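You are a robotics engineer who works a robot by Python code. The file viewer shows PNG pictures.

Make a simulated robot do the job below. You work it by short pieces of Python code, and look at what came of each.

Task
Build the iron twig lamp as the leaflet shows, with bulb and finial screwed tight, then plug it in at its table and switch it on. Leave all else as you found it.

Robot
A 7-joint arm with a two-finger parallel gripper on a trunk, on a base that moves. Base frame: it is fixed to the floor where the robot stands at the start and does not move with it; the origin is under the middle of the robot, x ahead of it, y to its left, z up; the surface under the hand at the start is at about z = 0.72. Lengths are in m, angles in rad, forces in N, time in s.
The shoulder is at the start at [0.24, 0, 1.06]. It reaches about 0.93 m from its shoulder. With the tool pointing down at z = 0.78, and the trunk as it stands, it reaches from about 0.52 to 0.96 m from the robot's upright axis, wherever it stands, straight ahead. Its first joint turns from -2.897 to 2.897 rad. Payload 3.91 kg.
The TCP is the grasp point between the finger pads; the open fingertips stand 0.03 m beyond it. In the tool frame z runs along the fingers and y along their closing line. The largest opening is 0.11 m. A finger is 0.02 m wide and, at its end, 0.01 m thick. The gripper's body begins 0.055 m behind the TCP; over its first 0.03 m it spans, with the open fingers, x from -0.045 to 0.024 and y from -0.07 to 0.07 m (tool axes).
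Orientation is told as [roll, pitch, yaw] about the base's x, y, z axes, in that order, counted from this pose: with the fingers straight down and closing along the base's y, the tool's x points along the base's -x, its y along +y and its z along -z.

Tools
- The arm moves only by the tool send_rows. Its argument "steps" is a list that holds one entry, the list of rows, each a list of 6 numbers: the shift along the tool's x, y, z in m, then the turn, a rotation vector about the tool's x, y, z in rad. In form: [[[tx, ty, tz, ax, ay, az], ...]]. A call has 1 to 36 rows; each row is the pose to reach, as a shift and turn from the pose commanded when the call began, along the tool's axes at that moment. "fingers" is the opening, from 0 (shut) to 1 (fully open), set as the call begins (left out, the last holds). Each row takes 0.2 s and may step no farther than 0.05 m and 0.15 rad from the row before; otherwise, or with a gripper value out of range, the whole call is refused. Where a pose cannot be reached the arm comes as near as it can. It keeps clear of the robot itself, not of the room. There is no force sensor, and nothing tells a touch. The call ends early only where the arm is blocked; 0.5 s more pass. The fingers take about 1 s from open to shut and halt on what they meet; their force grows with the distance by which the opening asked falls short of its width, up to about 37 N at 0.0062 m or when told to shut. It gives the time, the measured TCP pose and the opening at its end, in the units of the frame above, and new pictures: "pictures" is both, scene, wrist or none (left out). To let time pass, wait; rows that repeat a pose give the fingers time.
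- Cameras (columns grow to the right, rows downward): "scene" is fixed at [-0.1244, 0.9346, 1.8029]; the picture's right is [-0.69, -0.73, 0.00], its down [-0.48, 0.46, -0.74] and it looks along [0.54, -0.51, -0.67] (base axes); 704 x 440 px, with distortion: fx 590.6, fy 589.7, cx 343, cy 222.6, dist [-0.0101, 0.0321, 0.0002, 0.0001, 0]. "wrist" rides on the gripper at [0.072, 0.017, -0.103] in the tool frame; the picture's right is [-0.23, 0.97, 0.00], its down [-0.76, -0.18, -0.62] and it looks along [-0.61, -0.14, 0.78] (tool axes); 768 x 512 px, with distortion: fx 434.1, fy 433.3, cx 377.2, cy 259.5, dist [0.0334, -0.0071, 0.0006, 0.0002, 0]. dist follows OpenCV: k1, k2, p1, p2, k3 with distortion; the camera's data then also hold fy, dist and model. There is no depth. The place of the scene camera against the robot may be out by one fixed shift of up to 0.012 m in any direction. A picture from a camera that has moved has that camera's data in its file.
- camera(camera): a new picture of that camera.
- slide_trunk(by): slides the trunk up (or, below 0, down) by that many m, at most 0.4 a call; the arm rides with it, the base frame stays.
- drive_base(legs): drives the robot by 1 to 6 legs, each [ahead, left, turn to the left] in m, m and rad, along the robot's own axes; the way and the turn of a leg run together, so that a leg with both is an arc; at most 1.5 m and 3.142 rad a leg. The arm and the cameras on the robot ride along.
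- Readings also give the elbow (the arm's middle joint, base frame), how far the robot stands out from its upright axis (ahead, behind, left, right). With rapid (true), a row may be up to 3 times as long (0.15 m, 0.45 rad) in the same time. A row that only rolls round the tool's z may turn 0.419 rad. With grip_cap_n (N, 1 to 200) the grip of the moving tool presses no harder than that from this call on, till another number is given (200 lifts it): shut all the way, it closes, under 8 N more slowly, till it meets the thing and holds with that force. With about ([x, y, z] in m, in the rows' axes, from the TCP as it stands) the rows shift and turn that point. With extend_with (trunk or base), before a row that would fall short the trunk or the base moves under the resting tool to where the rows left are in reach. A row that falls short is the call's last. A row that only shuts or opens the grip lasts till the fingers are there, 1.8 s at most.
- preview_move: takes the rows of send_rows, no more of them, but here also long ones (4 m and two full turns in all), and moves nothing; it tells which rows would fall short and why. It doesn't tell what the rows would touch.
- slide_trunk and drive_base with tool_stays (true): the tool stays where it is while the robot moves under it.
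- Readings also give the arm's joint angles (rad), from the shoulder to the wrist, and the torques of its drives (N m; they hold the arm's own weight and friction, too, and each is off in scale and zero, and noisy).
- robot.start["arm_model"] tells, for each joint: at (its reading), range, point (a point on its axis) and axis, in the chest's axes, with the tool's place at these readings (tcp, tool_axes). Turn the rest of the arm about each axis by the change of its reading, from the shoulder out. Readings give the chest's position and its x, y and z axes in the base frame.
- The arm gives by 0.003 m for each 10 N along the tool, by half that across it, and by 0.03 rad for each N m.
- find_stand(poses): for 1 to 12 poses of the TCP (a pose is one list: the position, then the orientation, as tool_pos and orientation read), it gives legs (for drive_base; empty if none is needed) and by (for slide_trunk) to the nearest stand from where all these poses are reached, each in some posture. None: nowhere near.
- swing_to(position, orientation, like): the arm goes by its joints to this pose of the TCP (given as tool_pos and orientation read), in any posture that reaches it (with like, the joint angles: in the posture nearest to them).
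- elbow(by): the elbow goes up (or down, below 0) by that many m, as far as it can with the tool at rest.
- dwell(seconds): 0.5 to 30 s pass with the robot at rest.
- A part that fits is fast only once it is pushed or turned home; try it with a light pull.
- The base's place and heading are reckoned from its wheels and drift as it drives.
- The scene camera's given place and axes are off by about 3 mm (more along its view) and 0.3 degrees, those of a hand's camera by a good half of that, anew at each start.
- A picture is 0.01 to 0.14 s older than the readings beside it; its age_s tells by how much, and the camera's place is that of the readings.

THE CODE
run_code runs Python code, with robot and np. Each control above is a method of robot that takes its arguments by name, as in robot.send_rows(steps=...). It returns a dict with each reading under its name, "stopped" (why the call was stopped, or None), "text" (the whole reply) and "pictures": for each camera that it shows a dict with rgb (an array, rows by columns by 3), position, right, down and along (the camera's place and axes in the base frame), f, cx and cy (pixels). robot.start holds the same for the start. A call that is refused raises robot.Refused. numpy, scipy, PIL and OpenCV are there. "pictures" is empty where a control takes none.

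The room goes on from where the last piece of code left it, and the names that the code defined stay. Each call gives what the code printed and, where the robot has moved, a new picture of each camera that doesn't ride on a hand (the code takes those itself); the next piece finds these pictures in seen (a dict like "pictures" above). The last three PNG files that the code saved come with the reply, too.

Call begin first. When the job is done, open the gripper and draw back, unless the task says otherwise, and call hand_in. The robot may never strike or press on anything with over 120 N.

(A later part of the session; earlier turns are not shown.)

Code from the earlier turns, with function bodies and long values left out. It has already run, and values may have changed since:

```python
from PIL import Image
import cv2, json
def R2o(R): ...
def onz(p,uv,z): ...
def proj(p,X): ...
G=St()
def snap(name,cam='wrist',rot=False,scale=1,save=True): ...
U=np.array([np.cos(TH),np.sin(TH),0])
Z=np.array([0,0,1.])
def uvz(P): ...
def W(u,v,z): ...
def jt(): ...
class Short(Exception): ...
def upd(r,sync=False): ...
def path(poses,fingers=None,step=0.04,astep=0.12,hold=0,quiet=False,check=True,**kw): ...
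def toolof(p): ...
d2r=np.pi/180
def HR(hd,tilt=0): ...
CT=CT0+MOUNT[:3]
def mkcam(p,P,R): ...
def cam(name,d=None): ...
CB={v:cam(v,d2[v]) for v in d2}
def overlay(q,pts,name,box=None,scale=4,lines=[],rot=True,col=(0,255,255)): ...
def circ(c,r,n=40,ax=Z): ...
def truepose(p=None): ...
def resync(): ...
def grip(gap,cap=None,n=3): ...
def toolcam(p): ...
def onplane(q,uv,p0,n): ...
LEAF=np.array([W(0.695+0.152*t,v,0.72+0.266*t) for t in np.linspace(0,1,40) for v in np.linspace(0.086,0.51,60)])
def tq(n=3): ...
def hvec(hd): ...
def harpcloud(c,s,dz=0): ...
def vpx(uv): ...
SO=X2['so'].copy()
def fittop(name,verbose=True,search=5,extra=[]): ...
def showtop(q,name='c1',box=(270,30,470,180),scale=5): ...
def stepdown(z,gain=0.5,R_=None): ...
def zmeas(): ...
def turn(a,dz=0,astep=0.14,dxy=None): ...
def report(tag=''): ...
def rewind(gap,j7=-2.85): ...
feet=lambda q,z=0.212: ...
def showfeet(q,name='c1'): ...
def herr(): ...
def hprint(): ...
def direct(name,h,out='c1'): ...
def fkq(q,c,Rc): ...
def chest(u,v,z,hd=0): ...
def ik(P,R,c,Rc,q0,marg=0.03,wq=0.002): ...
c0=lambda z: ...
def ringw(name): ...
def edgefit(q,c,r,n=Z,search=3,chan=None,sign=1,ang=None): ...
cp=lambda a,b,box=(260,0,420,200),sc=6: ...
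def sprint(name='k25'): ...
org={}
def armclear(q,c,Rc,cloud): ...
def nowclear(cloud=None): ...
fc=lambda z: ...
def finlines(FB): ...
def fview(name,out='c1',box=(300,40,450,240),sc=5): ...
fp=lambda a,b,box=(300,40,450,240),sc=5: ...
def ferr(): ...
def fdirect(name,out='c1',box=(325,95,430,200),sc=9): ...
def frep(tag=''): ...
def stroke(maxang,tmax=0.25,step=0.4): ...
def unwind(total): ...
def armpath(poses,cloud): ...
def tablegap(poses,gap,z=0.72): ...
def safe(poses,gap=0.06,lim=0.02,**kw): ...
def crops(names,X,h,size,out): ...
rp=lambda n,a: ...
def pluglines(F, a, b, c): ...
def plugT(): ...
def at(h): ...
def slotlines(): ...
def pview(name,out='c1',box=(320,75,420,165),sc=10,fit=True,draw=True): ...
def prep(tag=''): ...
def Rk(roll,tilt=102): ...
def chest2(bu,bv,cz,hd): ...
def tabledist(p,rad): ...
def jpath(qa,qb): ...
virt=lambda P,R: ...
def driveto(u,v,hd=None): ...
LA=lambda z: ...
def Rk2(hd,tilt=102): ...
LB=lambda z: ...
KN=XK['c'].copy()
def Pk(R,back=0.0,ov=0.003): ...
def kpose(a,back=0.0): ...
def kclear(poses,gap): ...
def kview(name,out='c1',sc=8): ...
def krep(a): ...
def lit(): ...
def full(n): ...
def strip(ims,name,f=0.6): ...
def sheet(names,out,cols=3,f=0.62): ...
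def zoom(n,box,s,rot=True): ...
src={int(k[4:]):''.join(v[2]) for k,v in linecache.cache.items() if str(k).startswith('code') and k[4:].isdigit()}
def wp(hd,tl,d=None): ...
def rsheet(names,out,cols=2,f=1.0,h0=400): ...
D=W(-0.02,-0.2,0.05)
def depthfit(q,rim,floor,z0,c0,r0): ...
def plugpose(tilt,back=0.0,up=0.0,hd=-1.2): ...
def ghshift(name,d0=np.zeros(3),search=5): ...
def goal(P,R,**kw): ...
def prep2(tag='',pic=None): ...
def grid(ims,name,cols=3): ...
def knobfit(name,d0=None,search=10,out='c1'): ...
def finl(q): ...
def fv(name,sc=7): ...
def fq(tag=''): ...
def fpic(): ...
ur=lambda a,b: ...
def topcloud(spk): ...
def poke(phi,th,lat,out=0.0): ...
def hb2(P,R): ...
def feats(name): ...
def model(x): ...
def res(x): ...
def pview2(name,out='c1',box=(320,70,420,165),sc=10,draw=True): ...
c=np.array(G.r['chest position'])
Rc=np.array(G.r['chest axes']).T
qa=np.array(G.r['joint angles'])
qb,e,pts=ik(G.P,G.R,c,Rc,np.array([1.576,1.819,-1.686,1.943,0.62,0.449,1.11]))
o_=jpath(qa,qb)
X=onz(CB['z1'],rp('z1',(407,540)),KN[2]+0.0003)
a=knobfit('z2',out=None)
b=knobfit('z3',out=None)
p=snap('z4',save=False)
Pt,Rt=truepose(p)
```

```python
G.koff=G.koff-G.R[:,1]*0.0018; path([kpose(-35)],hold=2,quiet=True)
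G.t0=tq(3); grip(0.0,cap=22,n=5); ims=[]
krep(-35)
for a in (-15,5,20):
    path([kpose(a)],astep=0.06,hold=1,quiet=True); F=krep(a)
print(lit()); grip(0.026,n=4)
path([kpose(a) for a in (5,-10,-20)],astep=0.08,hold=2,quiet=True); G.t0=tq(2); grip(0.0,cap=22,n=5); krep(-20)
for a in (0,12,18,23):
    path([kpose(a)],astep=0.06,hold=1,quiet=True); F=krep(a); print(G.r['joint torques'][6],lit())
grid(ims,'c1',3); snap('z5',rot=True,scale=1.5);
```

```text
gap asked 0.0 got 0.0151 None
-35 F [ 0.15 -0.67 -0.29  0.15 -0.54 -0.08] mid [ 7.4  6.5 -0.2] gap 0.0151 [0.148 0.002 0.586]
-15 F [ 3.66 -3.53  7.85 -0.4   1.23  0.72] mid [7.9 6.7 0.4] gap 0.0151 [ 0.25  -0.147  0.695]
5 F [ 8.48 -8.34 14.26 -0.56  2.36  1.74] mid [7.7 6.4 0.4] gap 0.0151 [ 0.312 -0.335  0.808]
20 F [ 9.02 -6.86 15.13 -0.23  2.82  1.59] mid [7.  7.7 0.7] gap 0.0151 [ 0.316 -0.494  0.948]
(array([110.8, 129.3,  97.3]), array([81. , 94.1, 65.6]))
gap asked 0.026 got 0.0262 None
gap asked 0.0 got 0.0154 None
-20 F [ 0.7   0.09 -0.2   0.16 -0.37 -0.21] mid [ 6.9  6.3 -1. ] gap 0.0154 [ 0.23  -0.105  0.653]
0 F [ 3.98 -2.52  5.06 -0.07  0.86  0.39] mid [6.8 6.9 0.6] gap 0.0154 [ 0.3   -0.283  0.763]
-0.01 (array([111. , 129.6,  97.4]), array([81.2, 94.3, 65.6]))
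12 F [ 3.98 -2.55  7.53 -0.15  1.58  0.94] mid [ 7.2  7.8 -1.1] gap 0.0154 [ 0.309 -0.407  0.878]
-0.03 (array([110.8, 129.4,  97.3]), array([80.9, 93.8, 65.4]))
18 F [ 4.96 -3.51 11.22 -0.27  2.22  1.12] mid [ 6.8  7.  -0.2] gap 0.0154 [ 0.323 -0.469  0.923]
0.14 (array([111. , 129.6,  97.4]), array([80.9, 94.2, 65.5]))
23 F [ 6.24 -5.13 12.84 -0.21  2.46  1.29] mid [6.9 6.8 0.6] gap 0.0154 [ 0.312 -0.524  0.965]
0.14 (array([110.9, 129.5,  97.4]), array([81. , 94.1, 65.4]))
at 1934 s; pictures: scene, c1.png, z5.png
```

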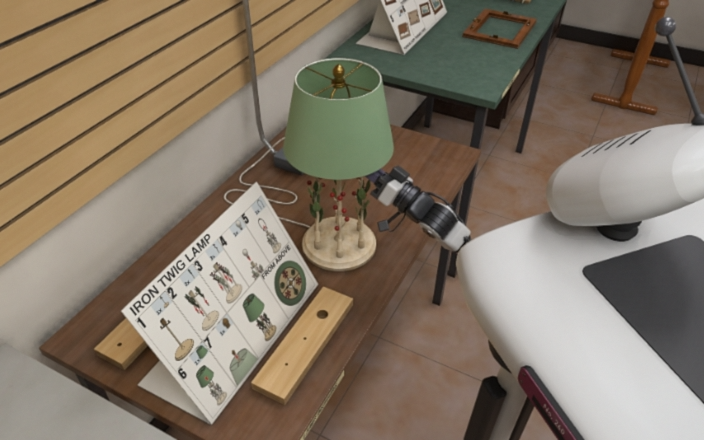

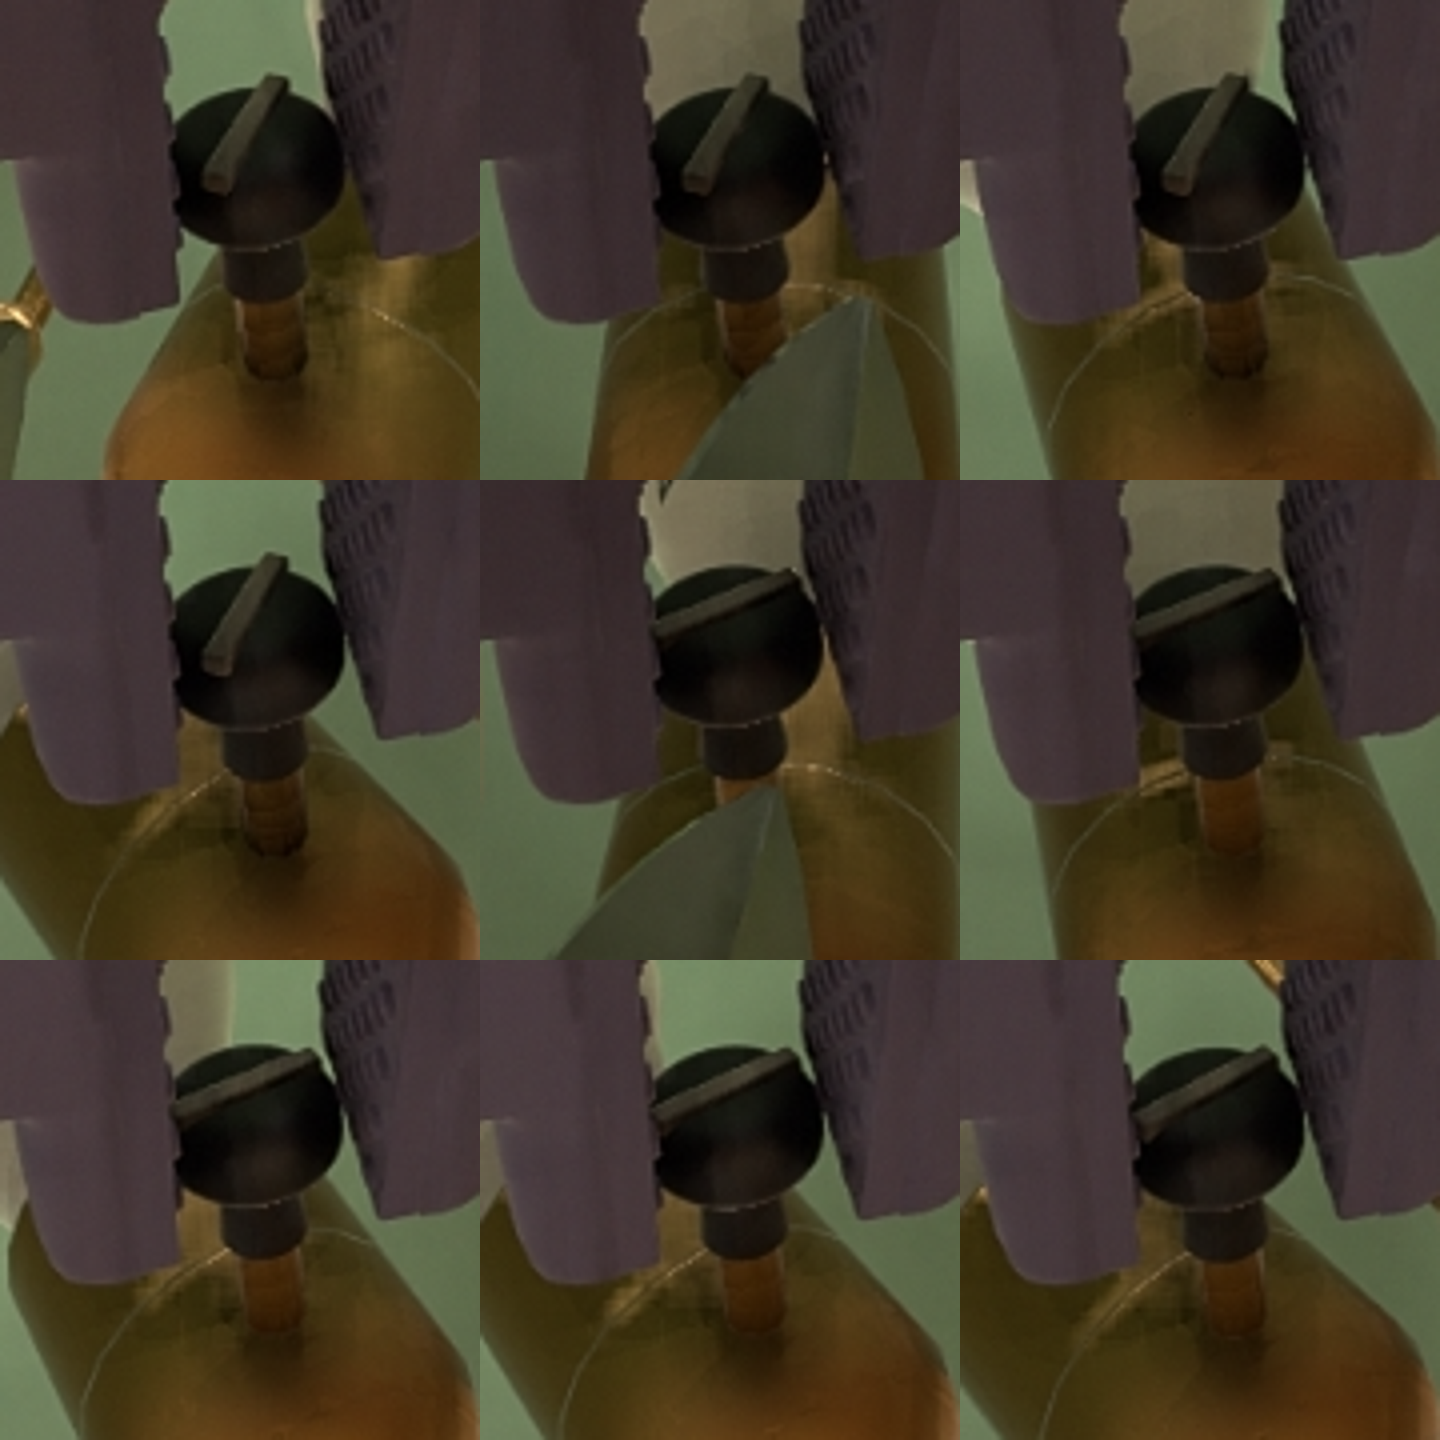

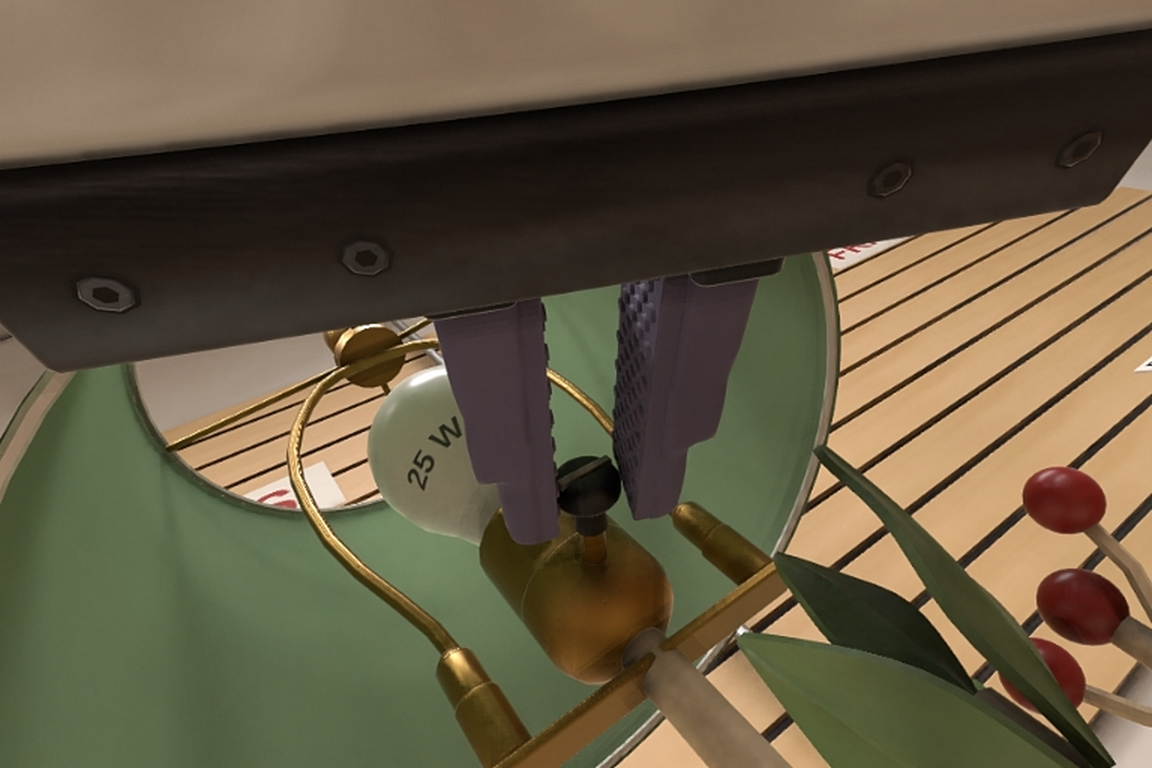

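```python
grip(0.028,n=5); path([kpose(10),kpose(0),kpose(0,0.03)],step=0.008,astep=0.07,quiet=True)
path([(Pk(Rk(0),0.075)-G.kd,Rk(0))],step=0.015,quiet=True); grip(0.11,cap=200,n=5); snap('e0',save=False)
path([(Pk(Rk(0),0.135),Rk(0))],step=0.015,quiet=True)
safe([wp(0,90,D)],gap=0.11,step=0.025,quiet=True)
names=['e0']
for hd,tl,dz in ((28,75,0.05),(30,55,0.06)):
    safe([wp(hd,tl,D+Z*dz)],gap=0.11,hold=1,quiet=True); n='e%d'%len(names); snap(n,save=False); names.append(n); jt()
rsheet(names,'c1',cols=2)
zoom('e0',(270,0,480,230),5).save('c2.png')
```

```text
gap asked 0.028 got 0.0282 None
gap asked 0.11 got 0.1097 None
hand 0.055->0.107 arm 0.224->0.277 table [0.2407 0.2875 0.2555 0.2555 0.1535 0.1868]
hand 0.107->0.127 arm 0.272->0.272 table [0.2211 0.268  0.2126 0.2126 0.1514 0.1909]
q [ 1.719  1.932 -1.655  2.128  0.148  0.838  1.464] elbow uvz [-0.0352 -0.0458  1.084 ] roll room [0.175, -5.585]
hand 0.137->0.196 arm 0.279->0.294 table [0.1481 0.1885 0.1108 0.1108 0.1007 0.1419]
q [ 1.731  1.934 -1.752  2.124 -0.295  0.874  1.637] elbow uvz [-0.0428 -0.0401  1.0844] roll room [0.0, -5.411]
at 1947 s; pictures: scene, c1.png, c2.png
```

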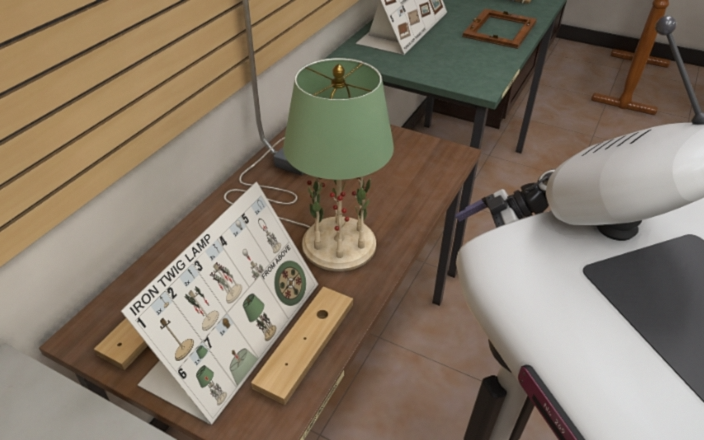

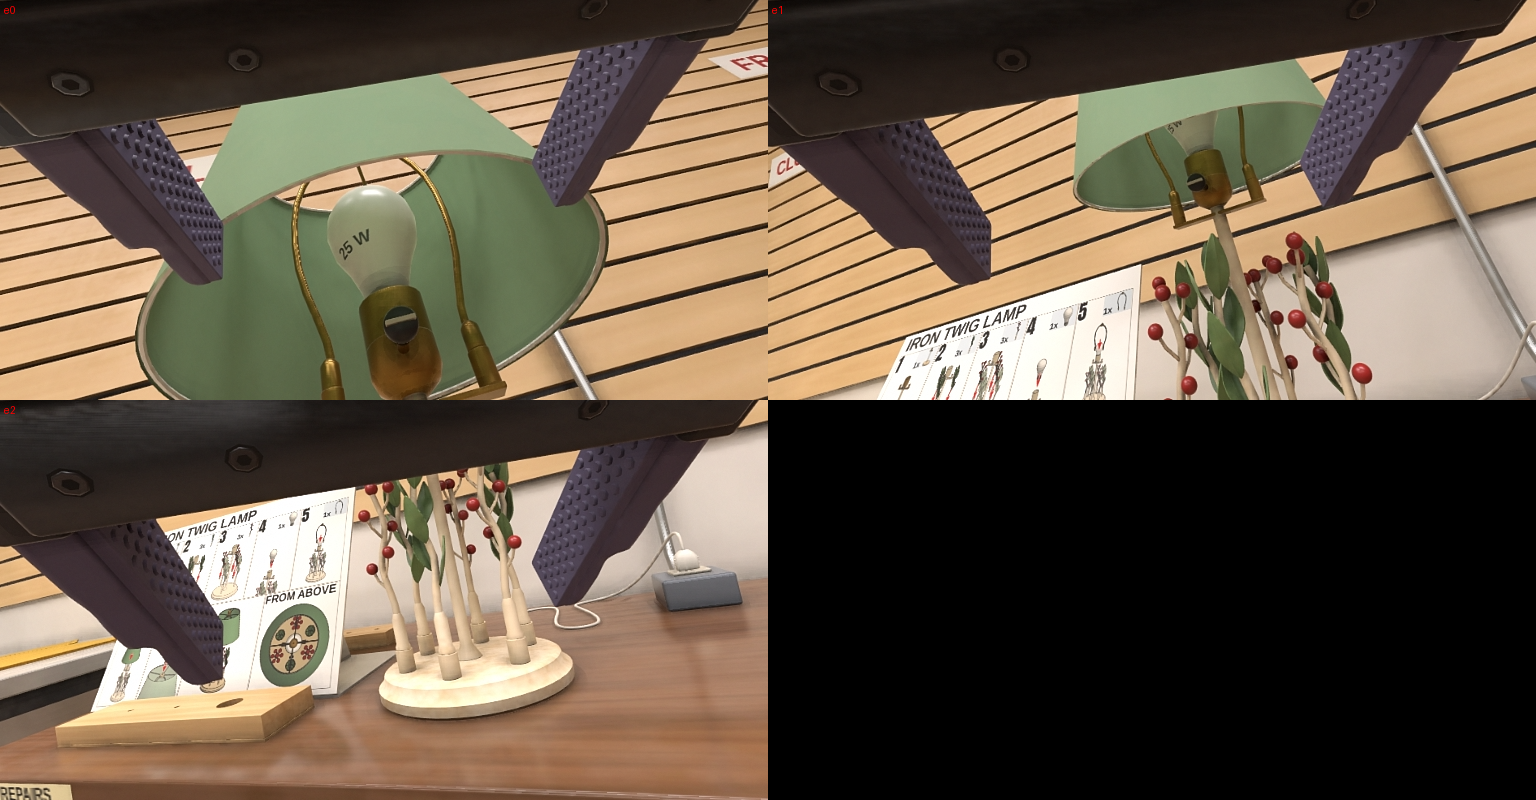

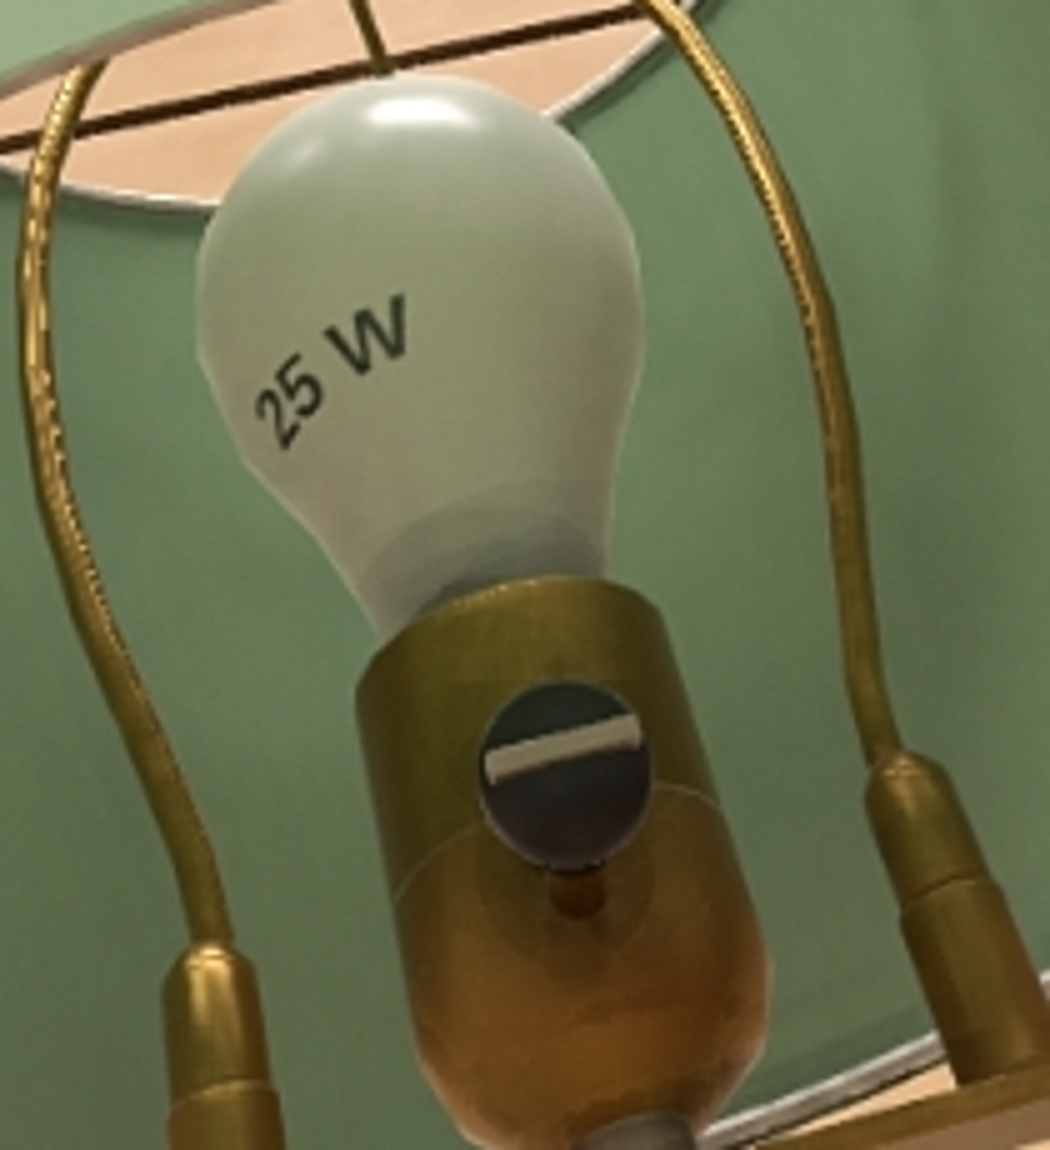

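```python
q=cam('y6'); 
best=[]
qq=mkcam(G.pics['y6'],*((lambda P,R:(P+G.loff,R))(*truepose(G.pics['y6']))))
Lz=LEAF[LEAF[:,2]>0.8]; cL=Lz.mean(0); nL=np.linalg.svd(Lz-cL,full_matrices=False)[2][2]
IC=onplane(qq,ur(133,650),cL,nL); B4=onplane(qq,ur(125,738),cL,nL); print(uvz(IC),uvz(B4),uvz(nL))
for n,p in G.pics.items():
    if p['rgb'].shape[1]!=768: continue
    c_=cam(n); d=IC-np.array(c_['position']); L=np.linalg.norm(d)
    if d@np.array(c_['along'])<0.05: continue
    u=proj(c_,[IC])[0]
    if 15<u[0]<753 and 15<u[1]<300: best.append((round((d@np.array(c_['along'])),3),round(abs(d@nL)/L,2),n))
best.sort(); print(best[:14])
crops([b[2] for b in best[:14] if b[1]>0.6][:4],(IC+B4)/2,62,620,'c1')
```

```text
[0.7652 0.248  0.8428] [0.7374 0.2611 0.7941] [-0.8682 -0.      0.4961]
[(np.float64(0.096), np.float64(0.49), 'wk-20'), (np.float64(0.118), np.float64(0.72), 'x0'), (np.float64(0.167), np.float64(0.1), 'p3'), (np.float64(0.202), np.float64(0.33), 'k4'), (np.float64(0.282), np.float64(0.72), 'hp1'), (np.float64(0.304), np.float64(0.89), 'hp2'), (np.float64(0.304), np.float64(0.93), 'hg0'), (np.float64(0.312), np.float64(0.92), 'hg3'), (np.float64(0.334), np.float64(0.91), 'h20'), (np.float64(0.334), np.float64(0.91), 'hg4'), (np.float64(0.358), np.float64(0.91), 'hp0'), (np.float64(0.364), np.float64(0.58), 'bs3'), (np.float64(0.37), np.float64(0.05), 'b3'), (np.float64(0.387), np.float64(0.59), 'bs2')]
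at 1947 s; pictures: c1.png
```

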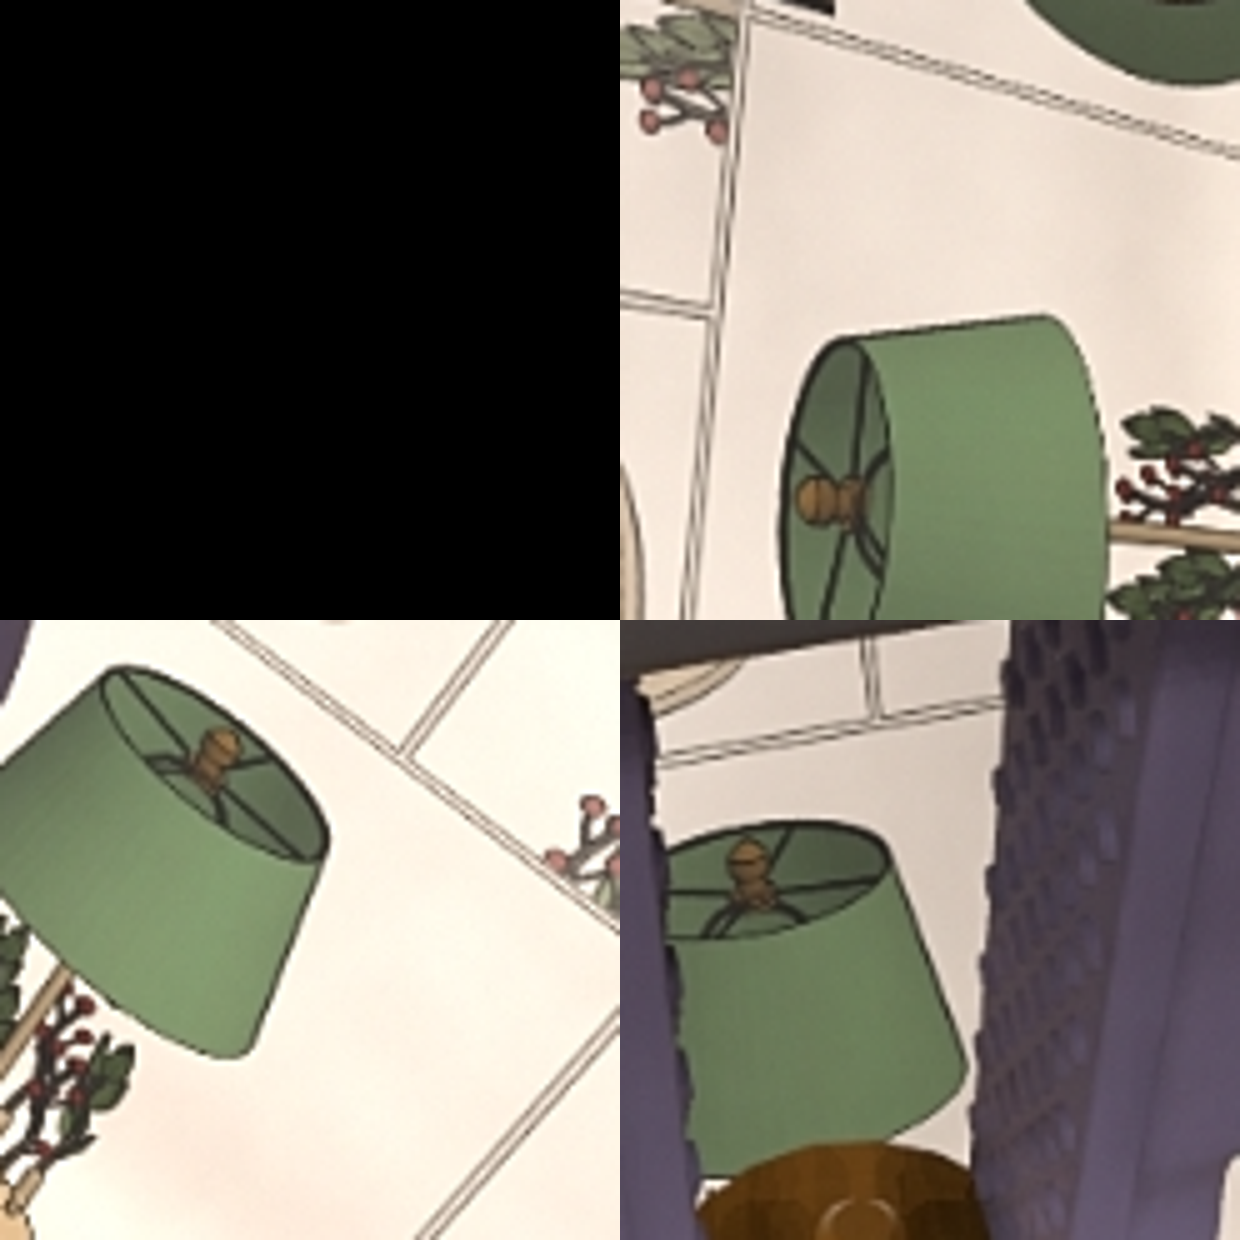

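```python
o=Image.new('RGB',(1500,1000))
o.paste(zoom('y6',(655,0,705,100),10),(0,0)); o.paste(zoom('h32',(660,0,740,125),6),(500,0)); o.paste(zoom('bs2',(630,110,710,260),6),(1000,0)); o.save('c1.png')
```

```text
at 1947 s; pictures: c1.png
```

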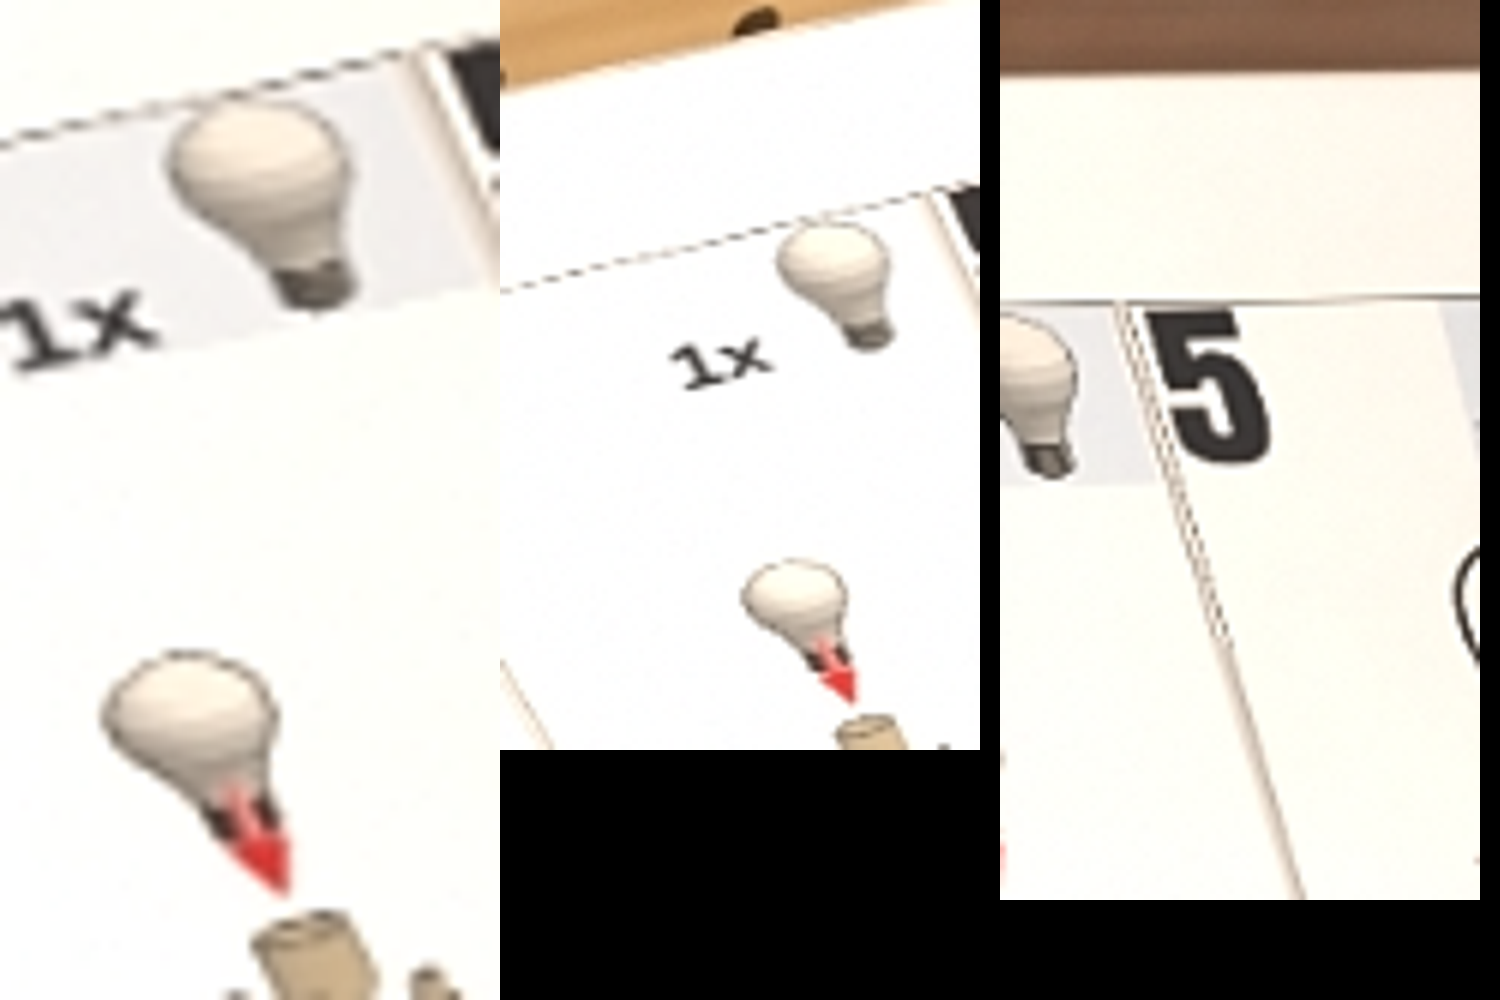

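```python
AXo=W(0.7197,-0.060,0)-G.kd
def levelpose(hd,dist,el,tilt=75):
    R=HR(hd,tilt); C=AXo-hvec(hd-8)*dist+Z*(1.045-(dist-0.014)*np.tan(el*d2r)); return (C-R@CT,R)
ims=[]
for k,(hd,dist,el) in enumerate(((30,0.295,11.0),(30,0.295,9.0),(45,0.295,10.0))):
    ps=[levelpose(hd,dist,el)]
    try: safe(ps,gap=0.11,lim=0.022,step=0.02,astep=0.08,hold=2,quiet=True)
    except Short as e: print(e); break
    n='lv%d'%k; p=snap(n,save=False); Pt,Rt=truepose(p); q=mkcam(p,Pt+G.kd,Rt); CB[n]=q; u=proj(q,[SO])[0].round().astype(int); print(u,uvz(np.array(q['position'])).round(3))
    org[n]=(u[0]-40,u[1]-50,u[0]+40,u[1]+25); org[n+'_s']=10
    I=overlay(q,[],None,box=org[n],scale=10); ims.append((255*np.clip(I/190.,0,1)**0.85).astype(np.uint8))
grid(ims,'c1',2)
```

```text
hand 0.010->0.010 arm 0.178->0.178 table [0.1546 0.1954 0.1185 0.1185 0.1061 0.1474]
too close
Traceback (most recent call last):
  File "code287", line 12, in <module>
    grid(ims,'c1',2)
    ~~~~^^^^^^^^^^^^
  File "code239", line 12, in grid
    ims=list(ims)+[ims[0]*0]*(-len(ims)%cols); Image.fromarray(np.vstack([np.hstack(ims[i:i+cols]) for i in range(0,len(ims),cols)])).save(name+'.png')
                   ~~~^^^
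IndexError: list index out of range
at 1947 s; pictures: none, as the robot has not moved
```

```python
ims=[]
for k,(hd,dist,el) in enumerate(((30,0.325,11.5),(30,0.325,9.0),(45,0.325,10.0))):
    ps=[levelpose(hd,dist,el)]; print(uvz(ps[0][0]).round(3))
    try: safe(ps,gap=0.11,lim=0.022,step=0.02,astep=0.08,hold=2,quiet=True)
    except Short as e: print(e); break
    n='lv%d'%k; p=snap(n,save=False); Pt,Rt=truepose(p); q=mkcam(p,Pt+G.kd,Rt); CB[n]=q; u=proj(q,[SO])[0].round().astype(int); print(u,uvz(np.array(q['position'])).round(3))
    org[n]=(u[0]-35,u[1]-45,u[0]+35,u[1]+20); org[n+'_s']=11
    I=overlay(q,[],None,box=org[n],scale=11); ims.append((255*np.clip(I/190.,0,1)**0.85).astype(np.uint8))
if ims: grid(ims,'c1',2)
```

```text
[ 0.537 -0.131  1.025]
hand 0.039->0.039 arm 0.206->0.206 table [0.1548 0.1957 0.1188 0.1188 0.1062 0.1475]
[357 170] [ 0.419 -0.182  0.983]
[ 0.537 -0.131  1.039]
hand 0.039->0.039 arm 0.209->0.209 table [0.3027 0.3496 0.2942 0.2942 0.233  0.2725]
[353 151] [ 0.419 -0.182  0.996]
[ 0.564 -0.177  1.033]
hand 0.037->0.038 arm 0.206->0.207 table [0.3041 0.351  0.2957 0.2957 0.2344 0.2739]
[356 160] [ 0.461 -0.255  0.989]
at 1952 s; pictures: scene, c1.png
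```

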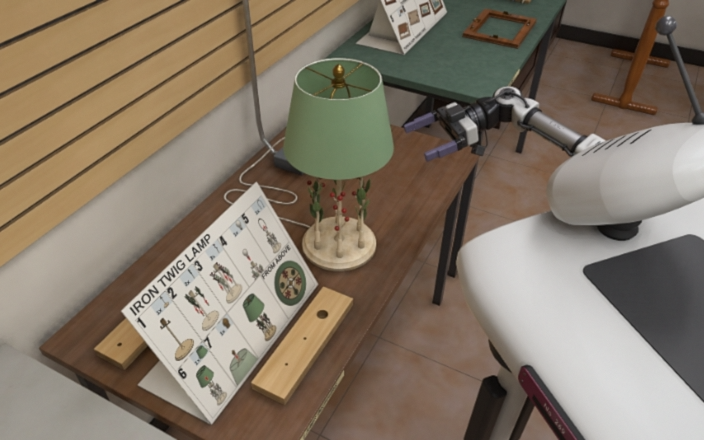

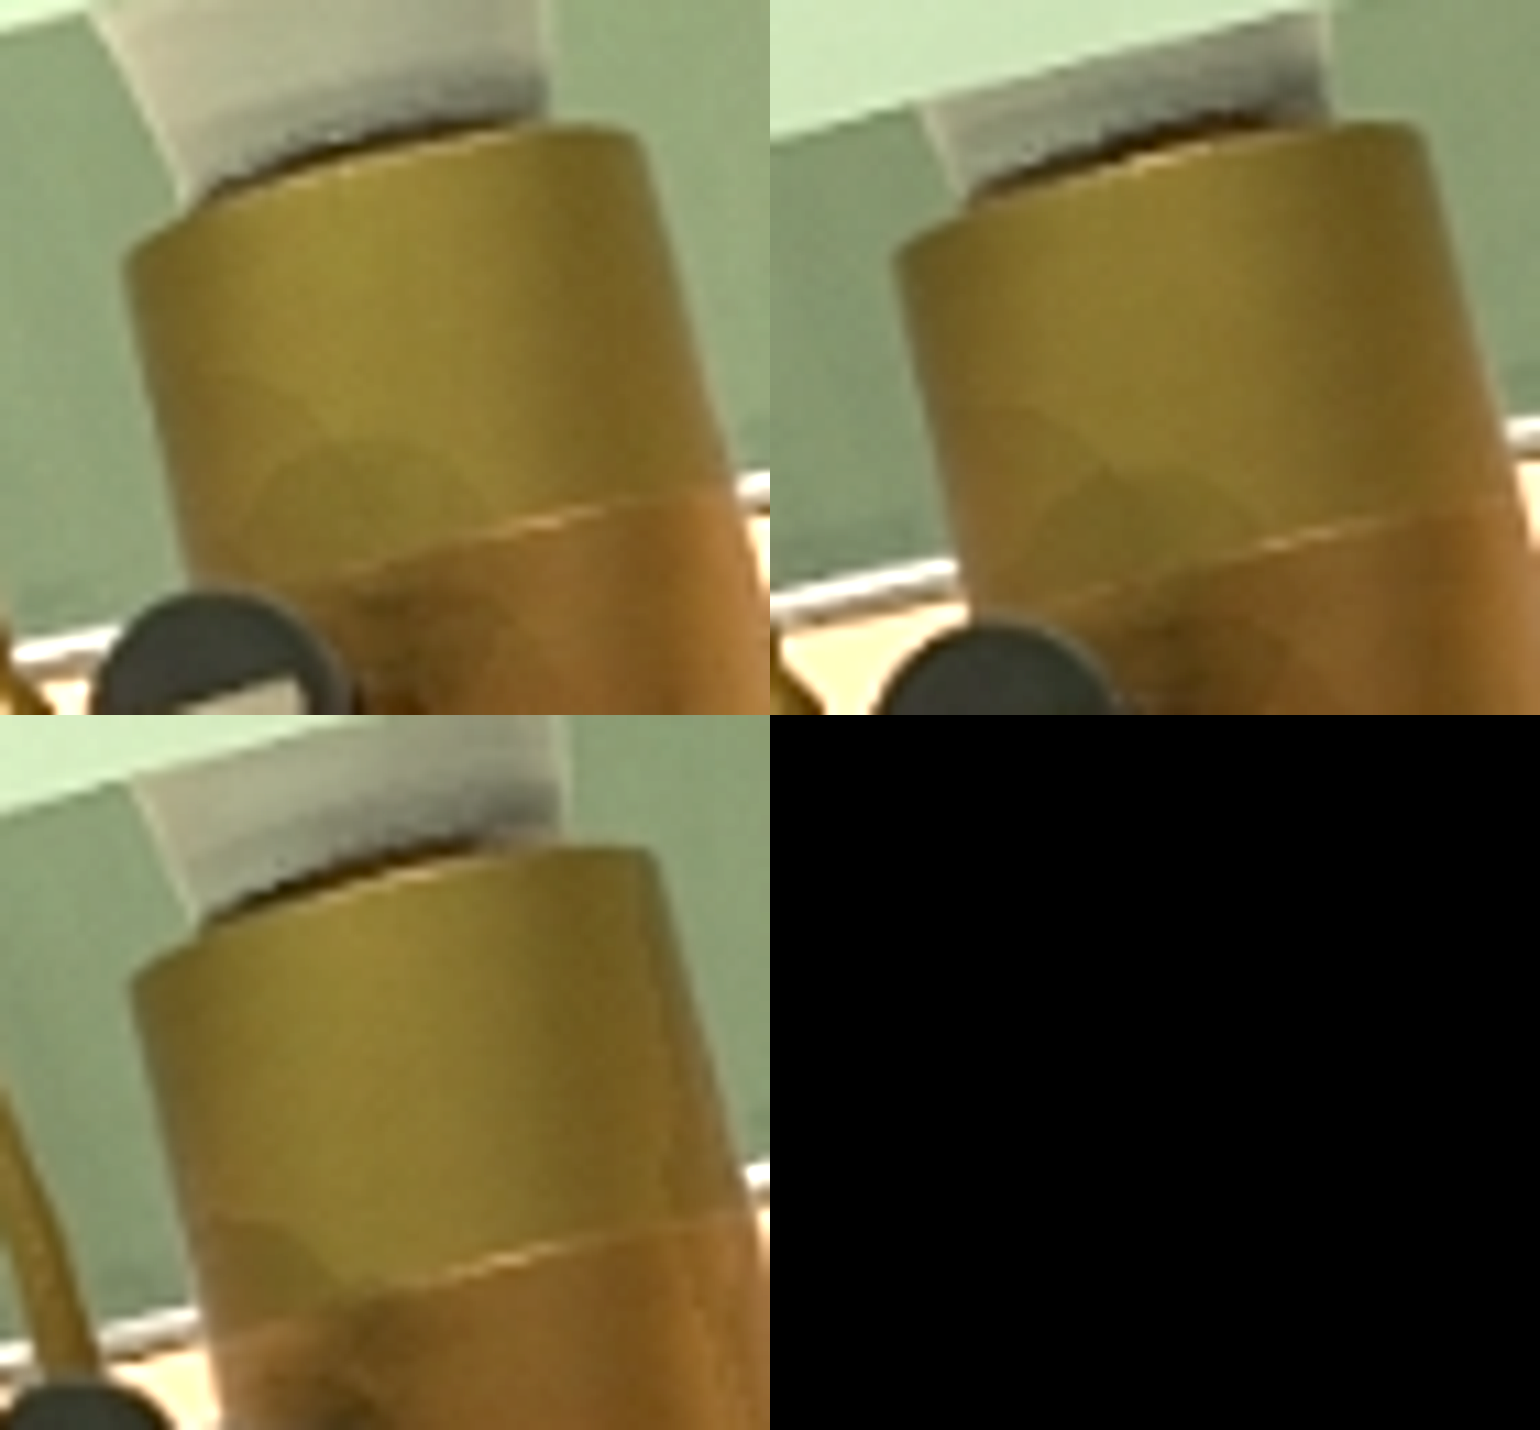

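```python
def yaw(n):
    P,R=truepose_of(n); return np.arctan2(*(uvz(-R[:,0])[:2][::-1]))
def truepose_of(n): return toolof(G.pics[n])
for n in ('bs2','bs3','bs4','bs5','v0','bs6','bs7'):
    P,R=G.pics[n]['tool']; print(n,'yaw %.4f'%yaw(n),'%.4f'%np.arctan2(*(uvz(-R[:,0])[:2][::-1])),uvz(toolof(G.pics[n])[0]).round(4))
rows=[]
for n in ('g24','g25','g26','g27','g28','g29','g30','g31','g32','g33','g34','g35','g36'):
    I=overlay(toolcam(G.pics[n]),[],None,box=(345,125,425,190),scale=5); I=(255*np.clip(I/170.,0,1)**0.7).astype(np.uint8).copy(); cv2.putText(I,n,(4,16),0,0.6,(255,0,0),2); rows.append(I)
grid(rows,'c1',4)
```

```text
bs2 yaw 0.2064 0.2070 [ 0.7191 -0.0604  1.1444]
bs3 yaw 0.2159 0.2150 [ 0.7173 -0.0616  1.1073]
bs4 yaw 0.1255 0.1240 [ 0.7177 -0.0597  1.1019]
bs5 yaw -3.0858 -3.0850 [ 0.7195 -0.0607  1.0997]
v0 yaw -3.0858 -3.0850 [ 0.7195 -0.0607  1.0997]
bs6 yaw -3.0923 -3.0930 [ 0.7187 -0.0593  1.0985]
bs7 yaw -3.0911 -3.0910 [ 0.7209 -0.061   1.0992]
at 1952 s; pictures: c1.png
```

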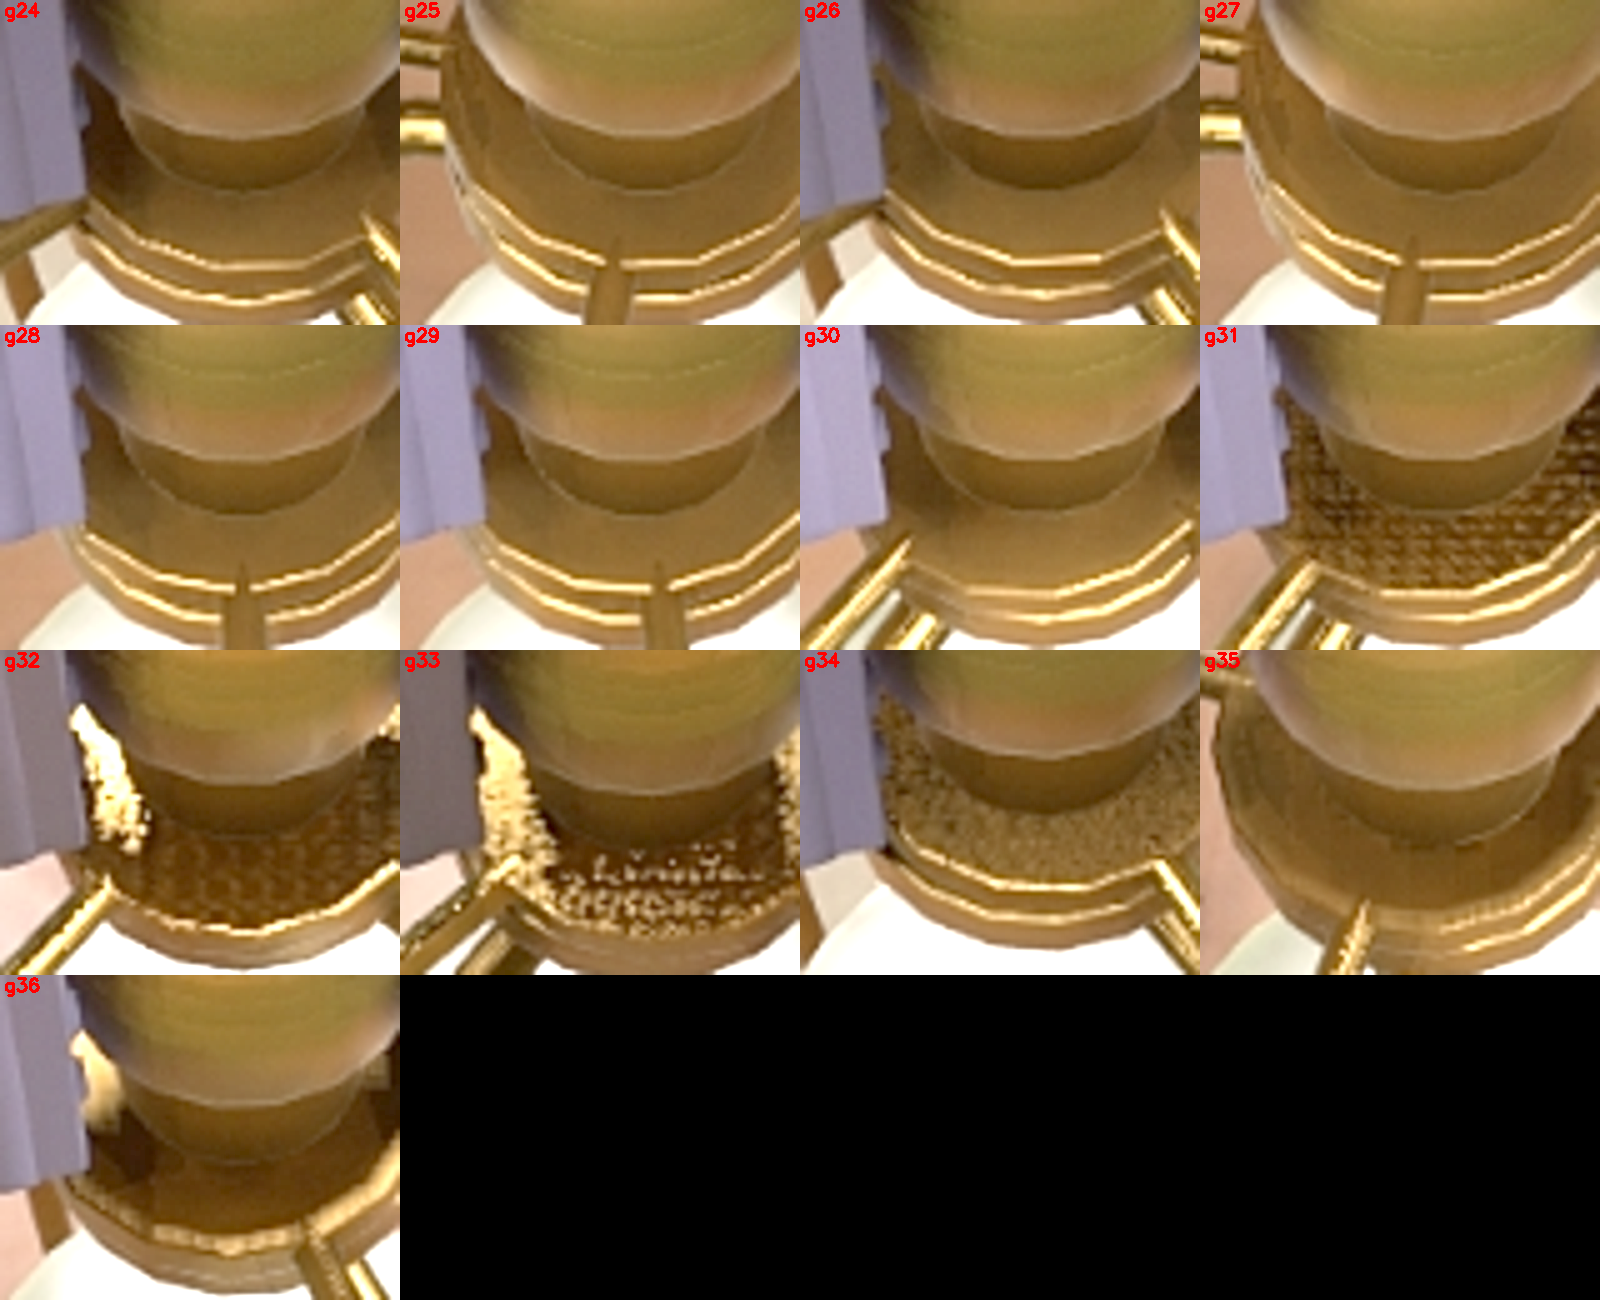

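```python
names=['g29','g27','g30','g15','y4','g32']
o=Image.new('RGB',(1560,1000))
for i,n in enumerate(names):
    I=overlay(toolcam(G.pics[n]),[],None,box=(260,0,434,166),scale=3).copy(); I=(255*np.clip(I/220.,0,1)**0.75).astype(np.uint8); cv2.putText(I,n,(4,16),0,0.6,(255,0,0),2)
    o.paste(Image.fromarray(I),((i%3)*520,(i//3)*500))
o.save('c1.png')
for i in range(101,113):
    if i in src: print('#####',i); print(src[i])
```

```text
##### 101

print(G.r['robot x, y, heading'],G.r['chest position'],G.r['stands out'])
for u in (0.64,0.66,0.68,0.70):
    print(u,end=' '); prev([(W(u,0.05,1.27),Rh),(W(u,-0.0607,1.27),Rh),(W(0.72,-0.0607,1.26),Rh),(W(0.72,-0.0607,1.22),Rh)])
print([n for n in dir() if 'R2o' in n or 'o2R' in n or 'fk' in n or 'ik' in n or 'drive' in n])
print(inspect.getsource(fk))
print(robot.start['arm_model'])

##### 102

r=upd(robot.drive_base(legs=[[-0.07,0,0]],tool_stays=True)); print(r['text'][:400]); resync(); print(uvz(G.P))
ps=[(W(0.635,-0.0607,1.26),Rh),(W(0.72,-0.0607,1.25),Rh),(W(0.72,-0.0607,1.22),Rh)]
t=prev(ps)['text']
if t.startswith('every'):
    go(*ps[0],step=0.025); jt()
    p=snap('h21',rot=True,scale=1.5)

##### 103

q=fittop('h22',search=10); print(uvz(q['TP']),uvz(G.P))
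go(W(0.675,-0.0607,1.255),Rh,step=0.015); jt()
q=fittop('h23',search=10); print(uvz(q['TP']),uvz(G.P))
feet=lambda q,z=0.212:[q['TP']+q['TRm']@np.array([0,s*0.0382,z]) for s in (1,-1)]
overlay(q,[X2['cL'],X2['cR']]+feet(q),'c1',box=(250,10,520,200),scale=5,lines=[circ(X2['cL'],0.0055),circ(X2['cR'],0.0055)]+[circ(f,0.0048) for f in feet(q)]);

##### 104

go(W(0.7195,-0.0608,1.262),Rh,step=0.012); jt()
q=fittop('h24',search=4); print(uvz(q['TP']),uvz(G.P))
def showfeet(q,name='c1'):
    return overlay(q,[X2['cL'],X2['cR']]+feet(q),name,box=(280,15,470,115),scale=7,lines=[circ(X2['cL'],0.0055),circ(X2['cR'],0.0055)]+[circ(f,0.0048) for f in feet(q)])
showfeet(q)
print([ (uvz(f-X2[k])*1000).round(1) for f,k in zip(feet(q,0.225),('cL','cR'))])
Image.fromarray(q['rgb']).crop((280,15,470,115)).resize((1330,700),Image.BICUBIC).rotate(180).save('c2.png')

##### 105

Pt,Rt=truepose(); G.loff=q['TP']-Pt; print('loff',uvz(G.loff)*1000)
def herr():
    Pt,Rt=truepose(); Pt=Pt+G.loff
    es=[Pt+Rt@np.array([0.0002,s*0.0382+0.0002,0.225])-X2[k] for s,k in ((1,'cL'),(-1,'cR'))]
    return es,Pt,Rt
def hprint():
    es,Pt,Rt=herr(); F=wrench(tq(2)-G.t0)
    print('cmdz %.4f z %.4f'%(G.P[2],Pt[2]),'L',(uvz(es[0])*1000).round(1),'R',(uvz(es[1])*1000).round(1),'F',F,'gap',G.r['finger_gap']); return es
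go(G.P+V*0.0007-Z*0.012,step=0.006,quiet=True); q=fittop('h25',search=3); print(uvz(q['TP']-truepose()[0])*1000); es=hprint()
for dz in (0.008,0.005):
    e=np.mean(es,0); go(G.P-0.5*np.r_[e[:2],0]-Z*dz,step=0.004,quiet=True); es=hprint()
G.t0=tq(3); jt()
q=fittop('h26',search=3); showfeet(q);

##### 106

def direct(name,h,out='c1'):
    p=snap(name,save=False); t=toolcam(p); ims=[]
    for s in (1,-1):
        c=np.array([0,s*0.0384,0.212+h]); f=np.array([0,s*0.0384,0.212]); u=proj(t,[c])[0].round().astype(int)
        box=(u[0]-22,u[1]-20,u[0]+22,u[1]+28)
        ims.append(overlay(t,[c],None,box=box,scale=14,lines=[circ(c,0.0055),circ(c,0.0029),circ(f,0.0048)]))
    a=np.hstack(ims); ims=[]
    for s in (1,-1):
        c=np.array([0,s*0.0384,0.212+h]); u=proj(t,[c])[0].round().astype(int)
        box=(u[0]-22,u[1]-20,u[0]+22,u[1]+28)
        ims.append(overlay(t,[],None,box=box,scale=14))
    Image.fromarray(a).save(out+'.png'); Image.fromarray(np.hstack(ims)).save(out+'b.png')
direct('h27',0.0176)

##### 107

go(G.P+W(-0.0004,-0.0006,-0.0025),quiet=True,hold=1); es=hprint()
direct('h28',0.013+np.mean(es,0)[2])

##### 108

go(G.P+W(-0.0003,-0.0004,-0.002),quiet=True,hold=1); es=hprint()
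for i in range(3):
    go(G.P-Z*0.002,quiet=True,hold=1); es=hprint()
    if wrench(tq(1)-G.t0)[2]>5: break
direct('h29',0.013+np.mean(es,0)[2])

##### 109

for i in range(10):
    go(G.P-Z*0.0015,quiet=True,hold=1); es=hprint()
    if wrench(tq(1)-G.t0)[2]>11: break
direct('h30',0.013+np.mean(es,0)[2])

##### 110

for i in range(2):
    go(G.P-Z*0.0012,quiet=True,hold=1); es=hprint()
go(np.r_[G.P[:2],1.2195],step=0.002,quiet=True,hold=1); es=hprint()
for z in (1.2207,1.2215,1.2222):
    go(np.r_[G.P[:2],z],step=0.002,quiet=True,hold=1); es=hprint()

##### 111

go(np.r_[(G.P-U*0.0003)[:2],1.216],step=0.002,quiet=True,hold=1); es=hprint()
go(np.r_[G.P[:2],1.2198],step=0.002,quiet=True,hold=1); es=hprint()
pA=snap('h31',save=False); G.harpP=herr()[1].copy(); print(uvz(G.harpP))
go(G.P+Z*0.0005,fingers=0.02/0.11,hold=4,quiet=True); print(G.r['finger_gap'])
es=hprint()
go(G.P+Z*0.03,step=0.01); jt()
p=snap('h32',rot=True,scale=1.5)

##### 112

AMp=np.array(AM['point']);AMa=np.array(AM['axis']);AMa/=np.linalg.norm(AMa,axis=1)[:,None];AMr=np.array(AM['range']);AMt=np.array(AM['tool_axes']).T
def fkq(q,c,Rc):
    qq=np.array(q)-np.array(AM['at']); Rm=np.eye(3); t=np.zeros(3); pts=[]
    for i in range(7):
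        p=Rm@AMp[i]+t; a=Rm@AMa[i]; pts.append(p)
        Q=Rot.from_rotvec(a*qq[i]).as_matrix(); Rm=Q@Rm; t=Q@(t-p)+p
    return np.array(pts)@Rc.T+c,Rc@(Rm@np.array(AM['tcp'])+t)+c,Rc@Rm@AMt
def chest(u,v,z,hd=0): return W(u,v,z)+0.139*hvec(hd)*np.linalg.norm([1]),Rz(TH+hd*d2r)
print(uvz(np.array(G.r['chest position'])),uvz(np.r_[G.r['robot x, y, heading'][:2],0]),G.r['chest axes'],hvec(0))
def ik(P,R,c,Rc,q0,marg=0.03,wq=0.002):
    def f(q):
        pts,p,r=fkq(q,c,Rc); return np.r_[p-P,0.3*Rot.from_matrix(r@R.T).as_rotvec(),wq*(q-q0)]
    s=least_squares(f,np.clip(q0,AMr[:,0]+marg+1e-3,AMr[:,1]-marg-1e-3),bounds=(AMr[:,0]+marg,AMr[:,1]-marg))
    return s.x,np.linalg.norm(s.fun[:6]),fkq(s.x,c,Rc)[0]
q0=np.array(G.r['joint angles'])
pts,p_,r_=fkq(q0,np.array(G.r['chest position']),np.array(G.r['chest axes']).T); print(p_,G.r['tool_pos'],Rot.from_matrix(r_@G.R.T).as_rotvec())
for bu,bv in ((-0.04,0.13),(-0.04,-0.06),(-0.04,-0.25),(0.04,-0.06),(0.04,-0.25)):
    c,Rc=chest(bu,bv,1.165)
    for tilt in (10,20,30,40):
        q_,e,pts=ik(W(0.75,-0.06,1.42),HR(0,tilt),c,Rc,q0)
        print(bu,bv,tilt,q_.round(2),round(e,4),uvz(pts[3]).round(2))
at 1952 s; pictures: c1.png
```

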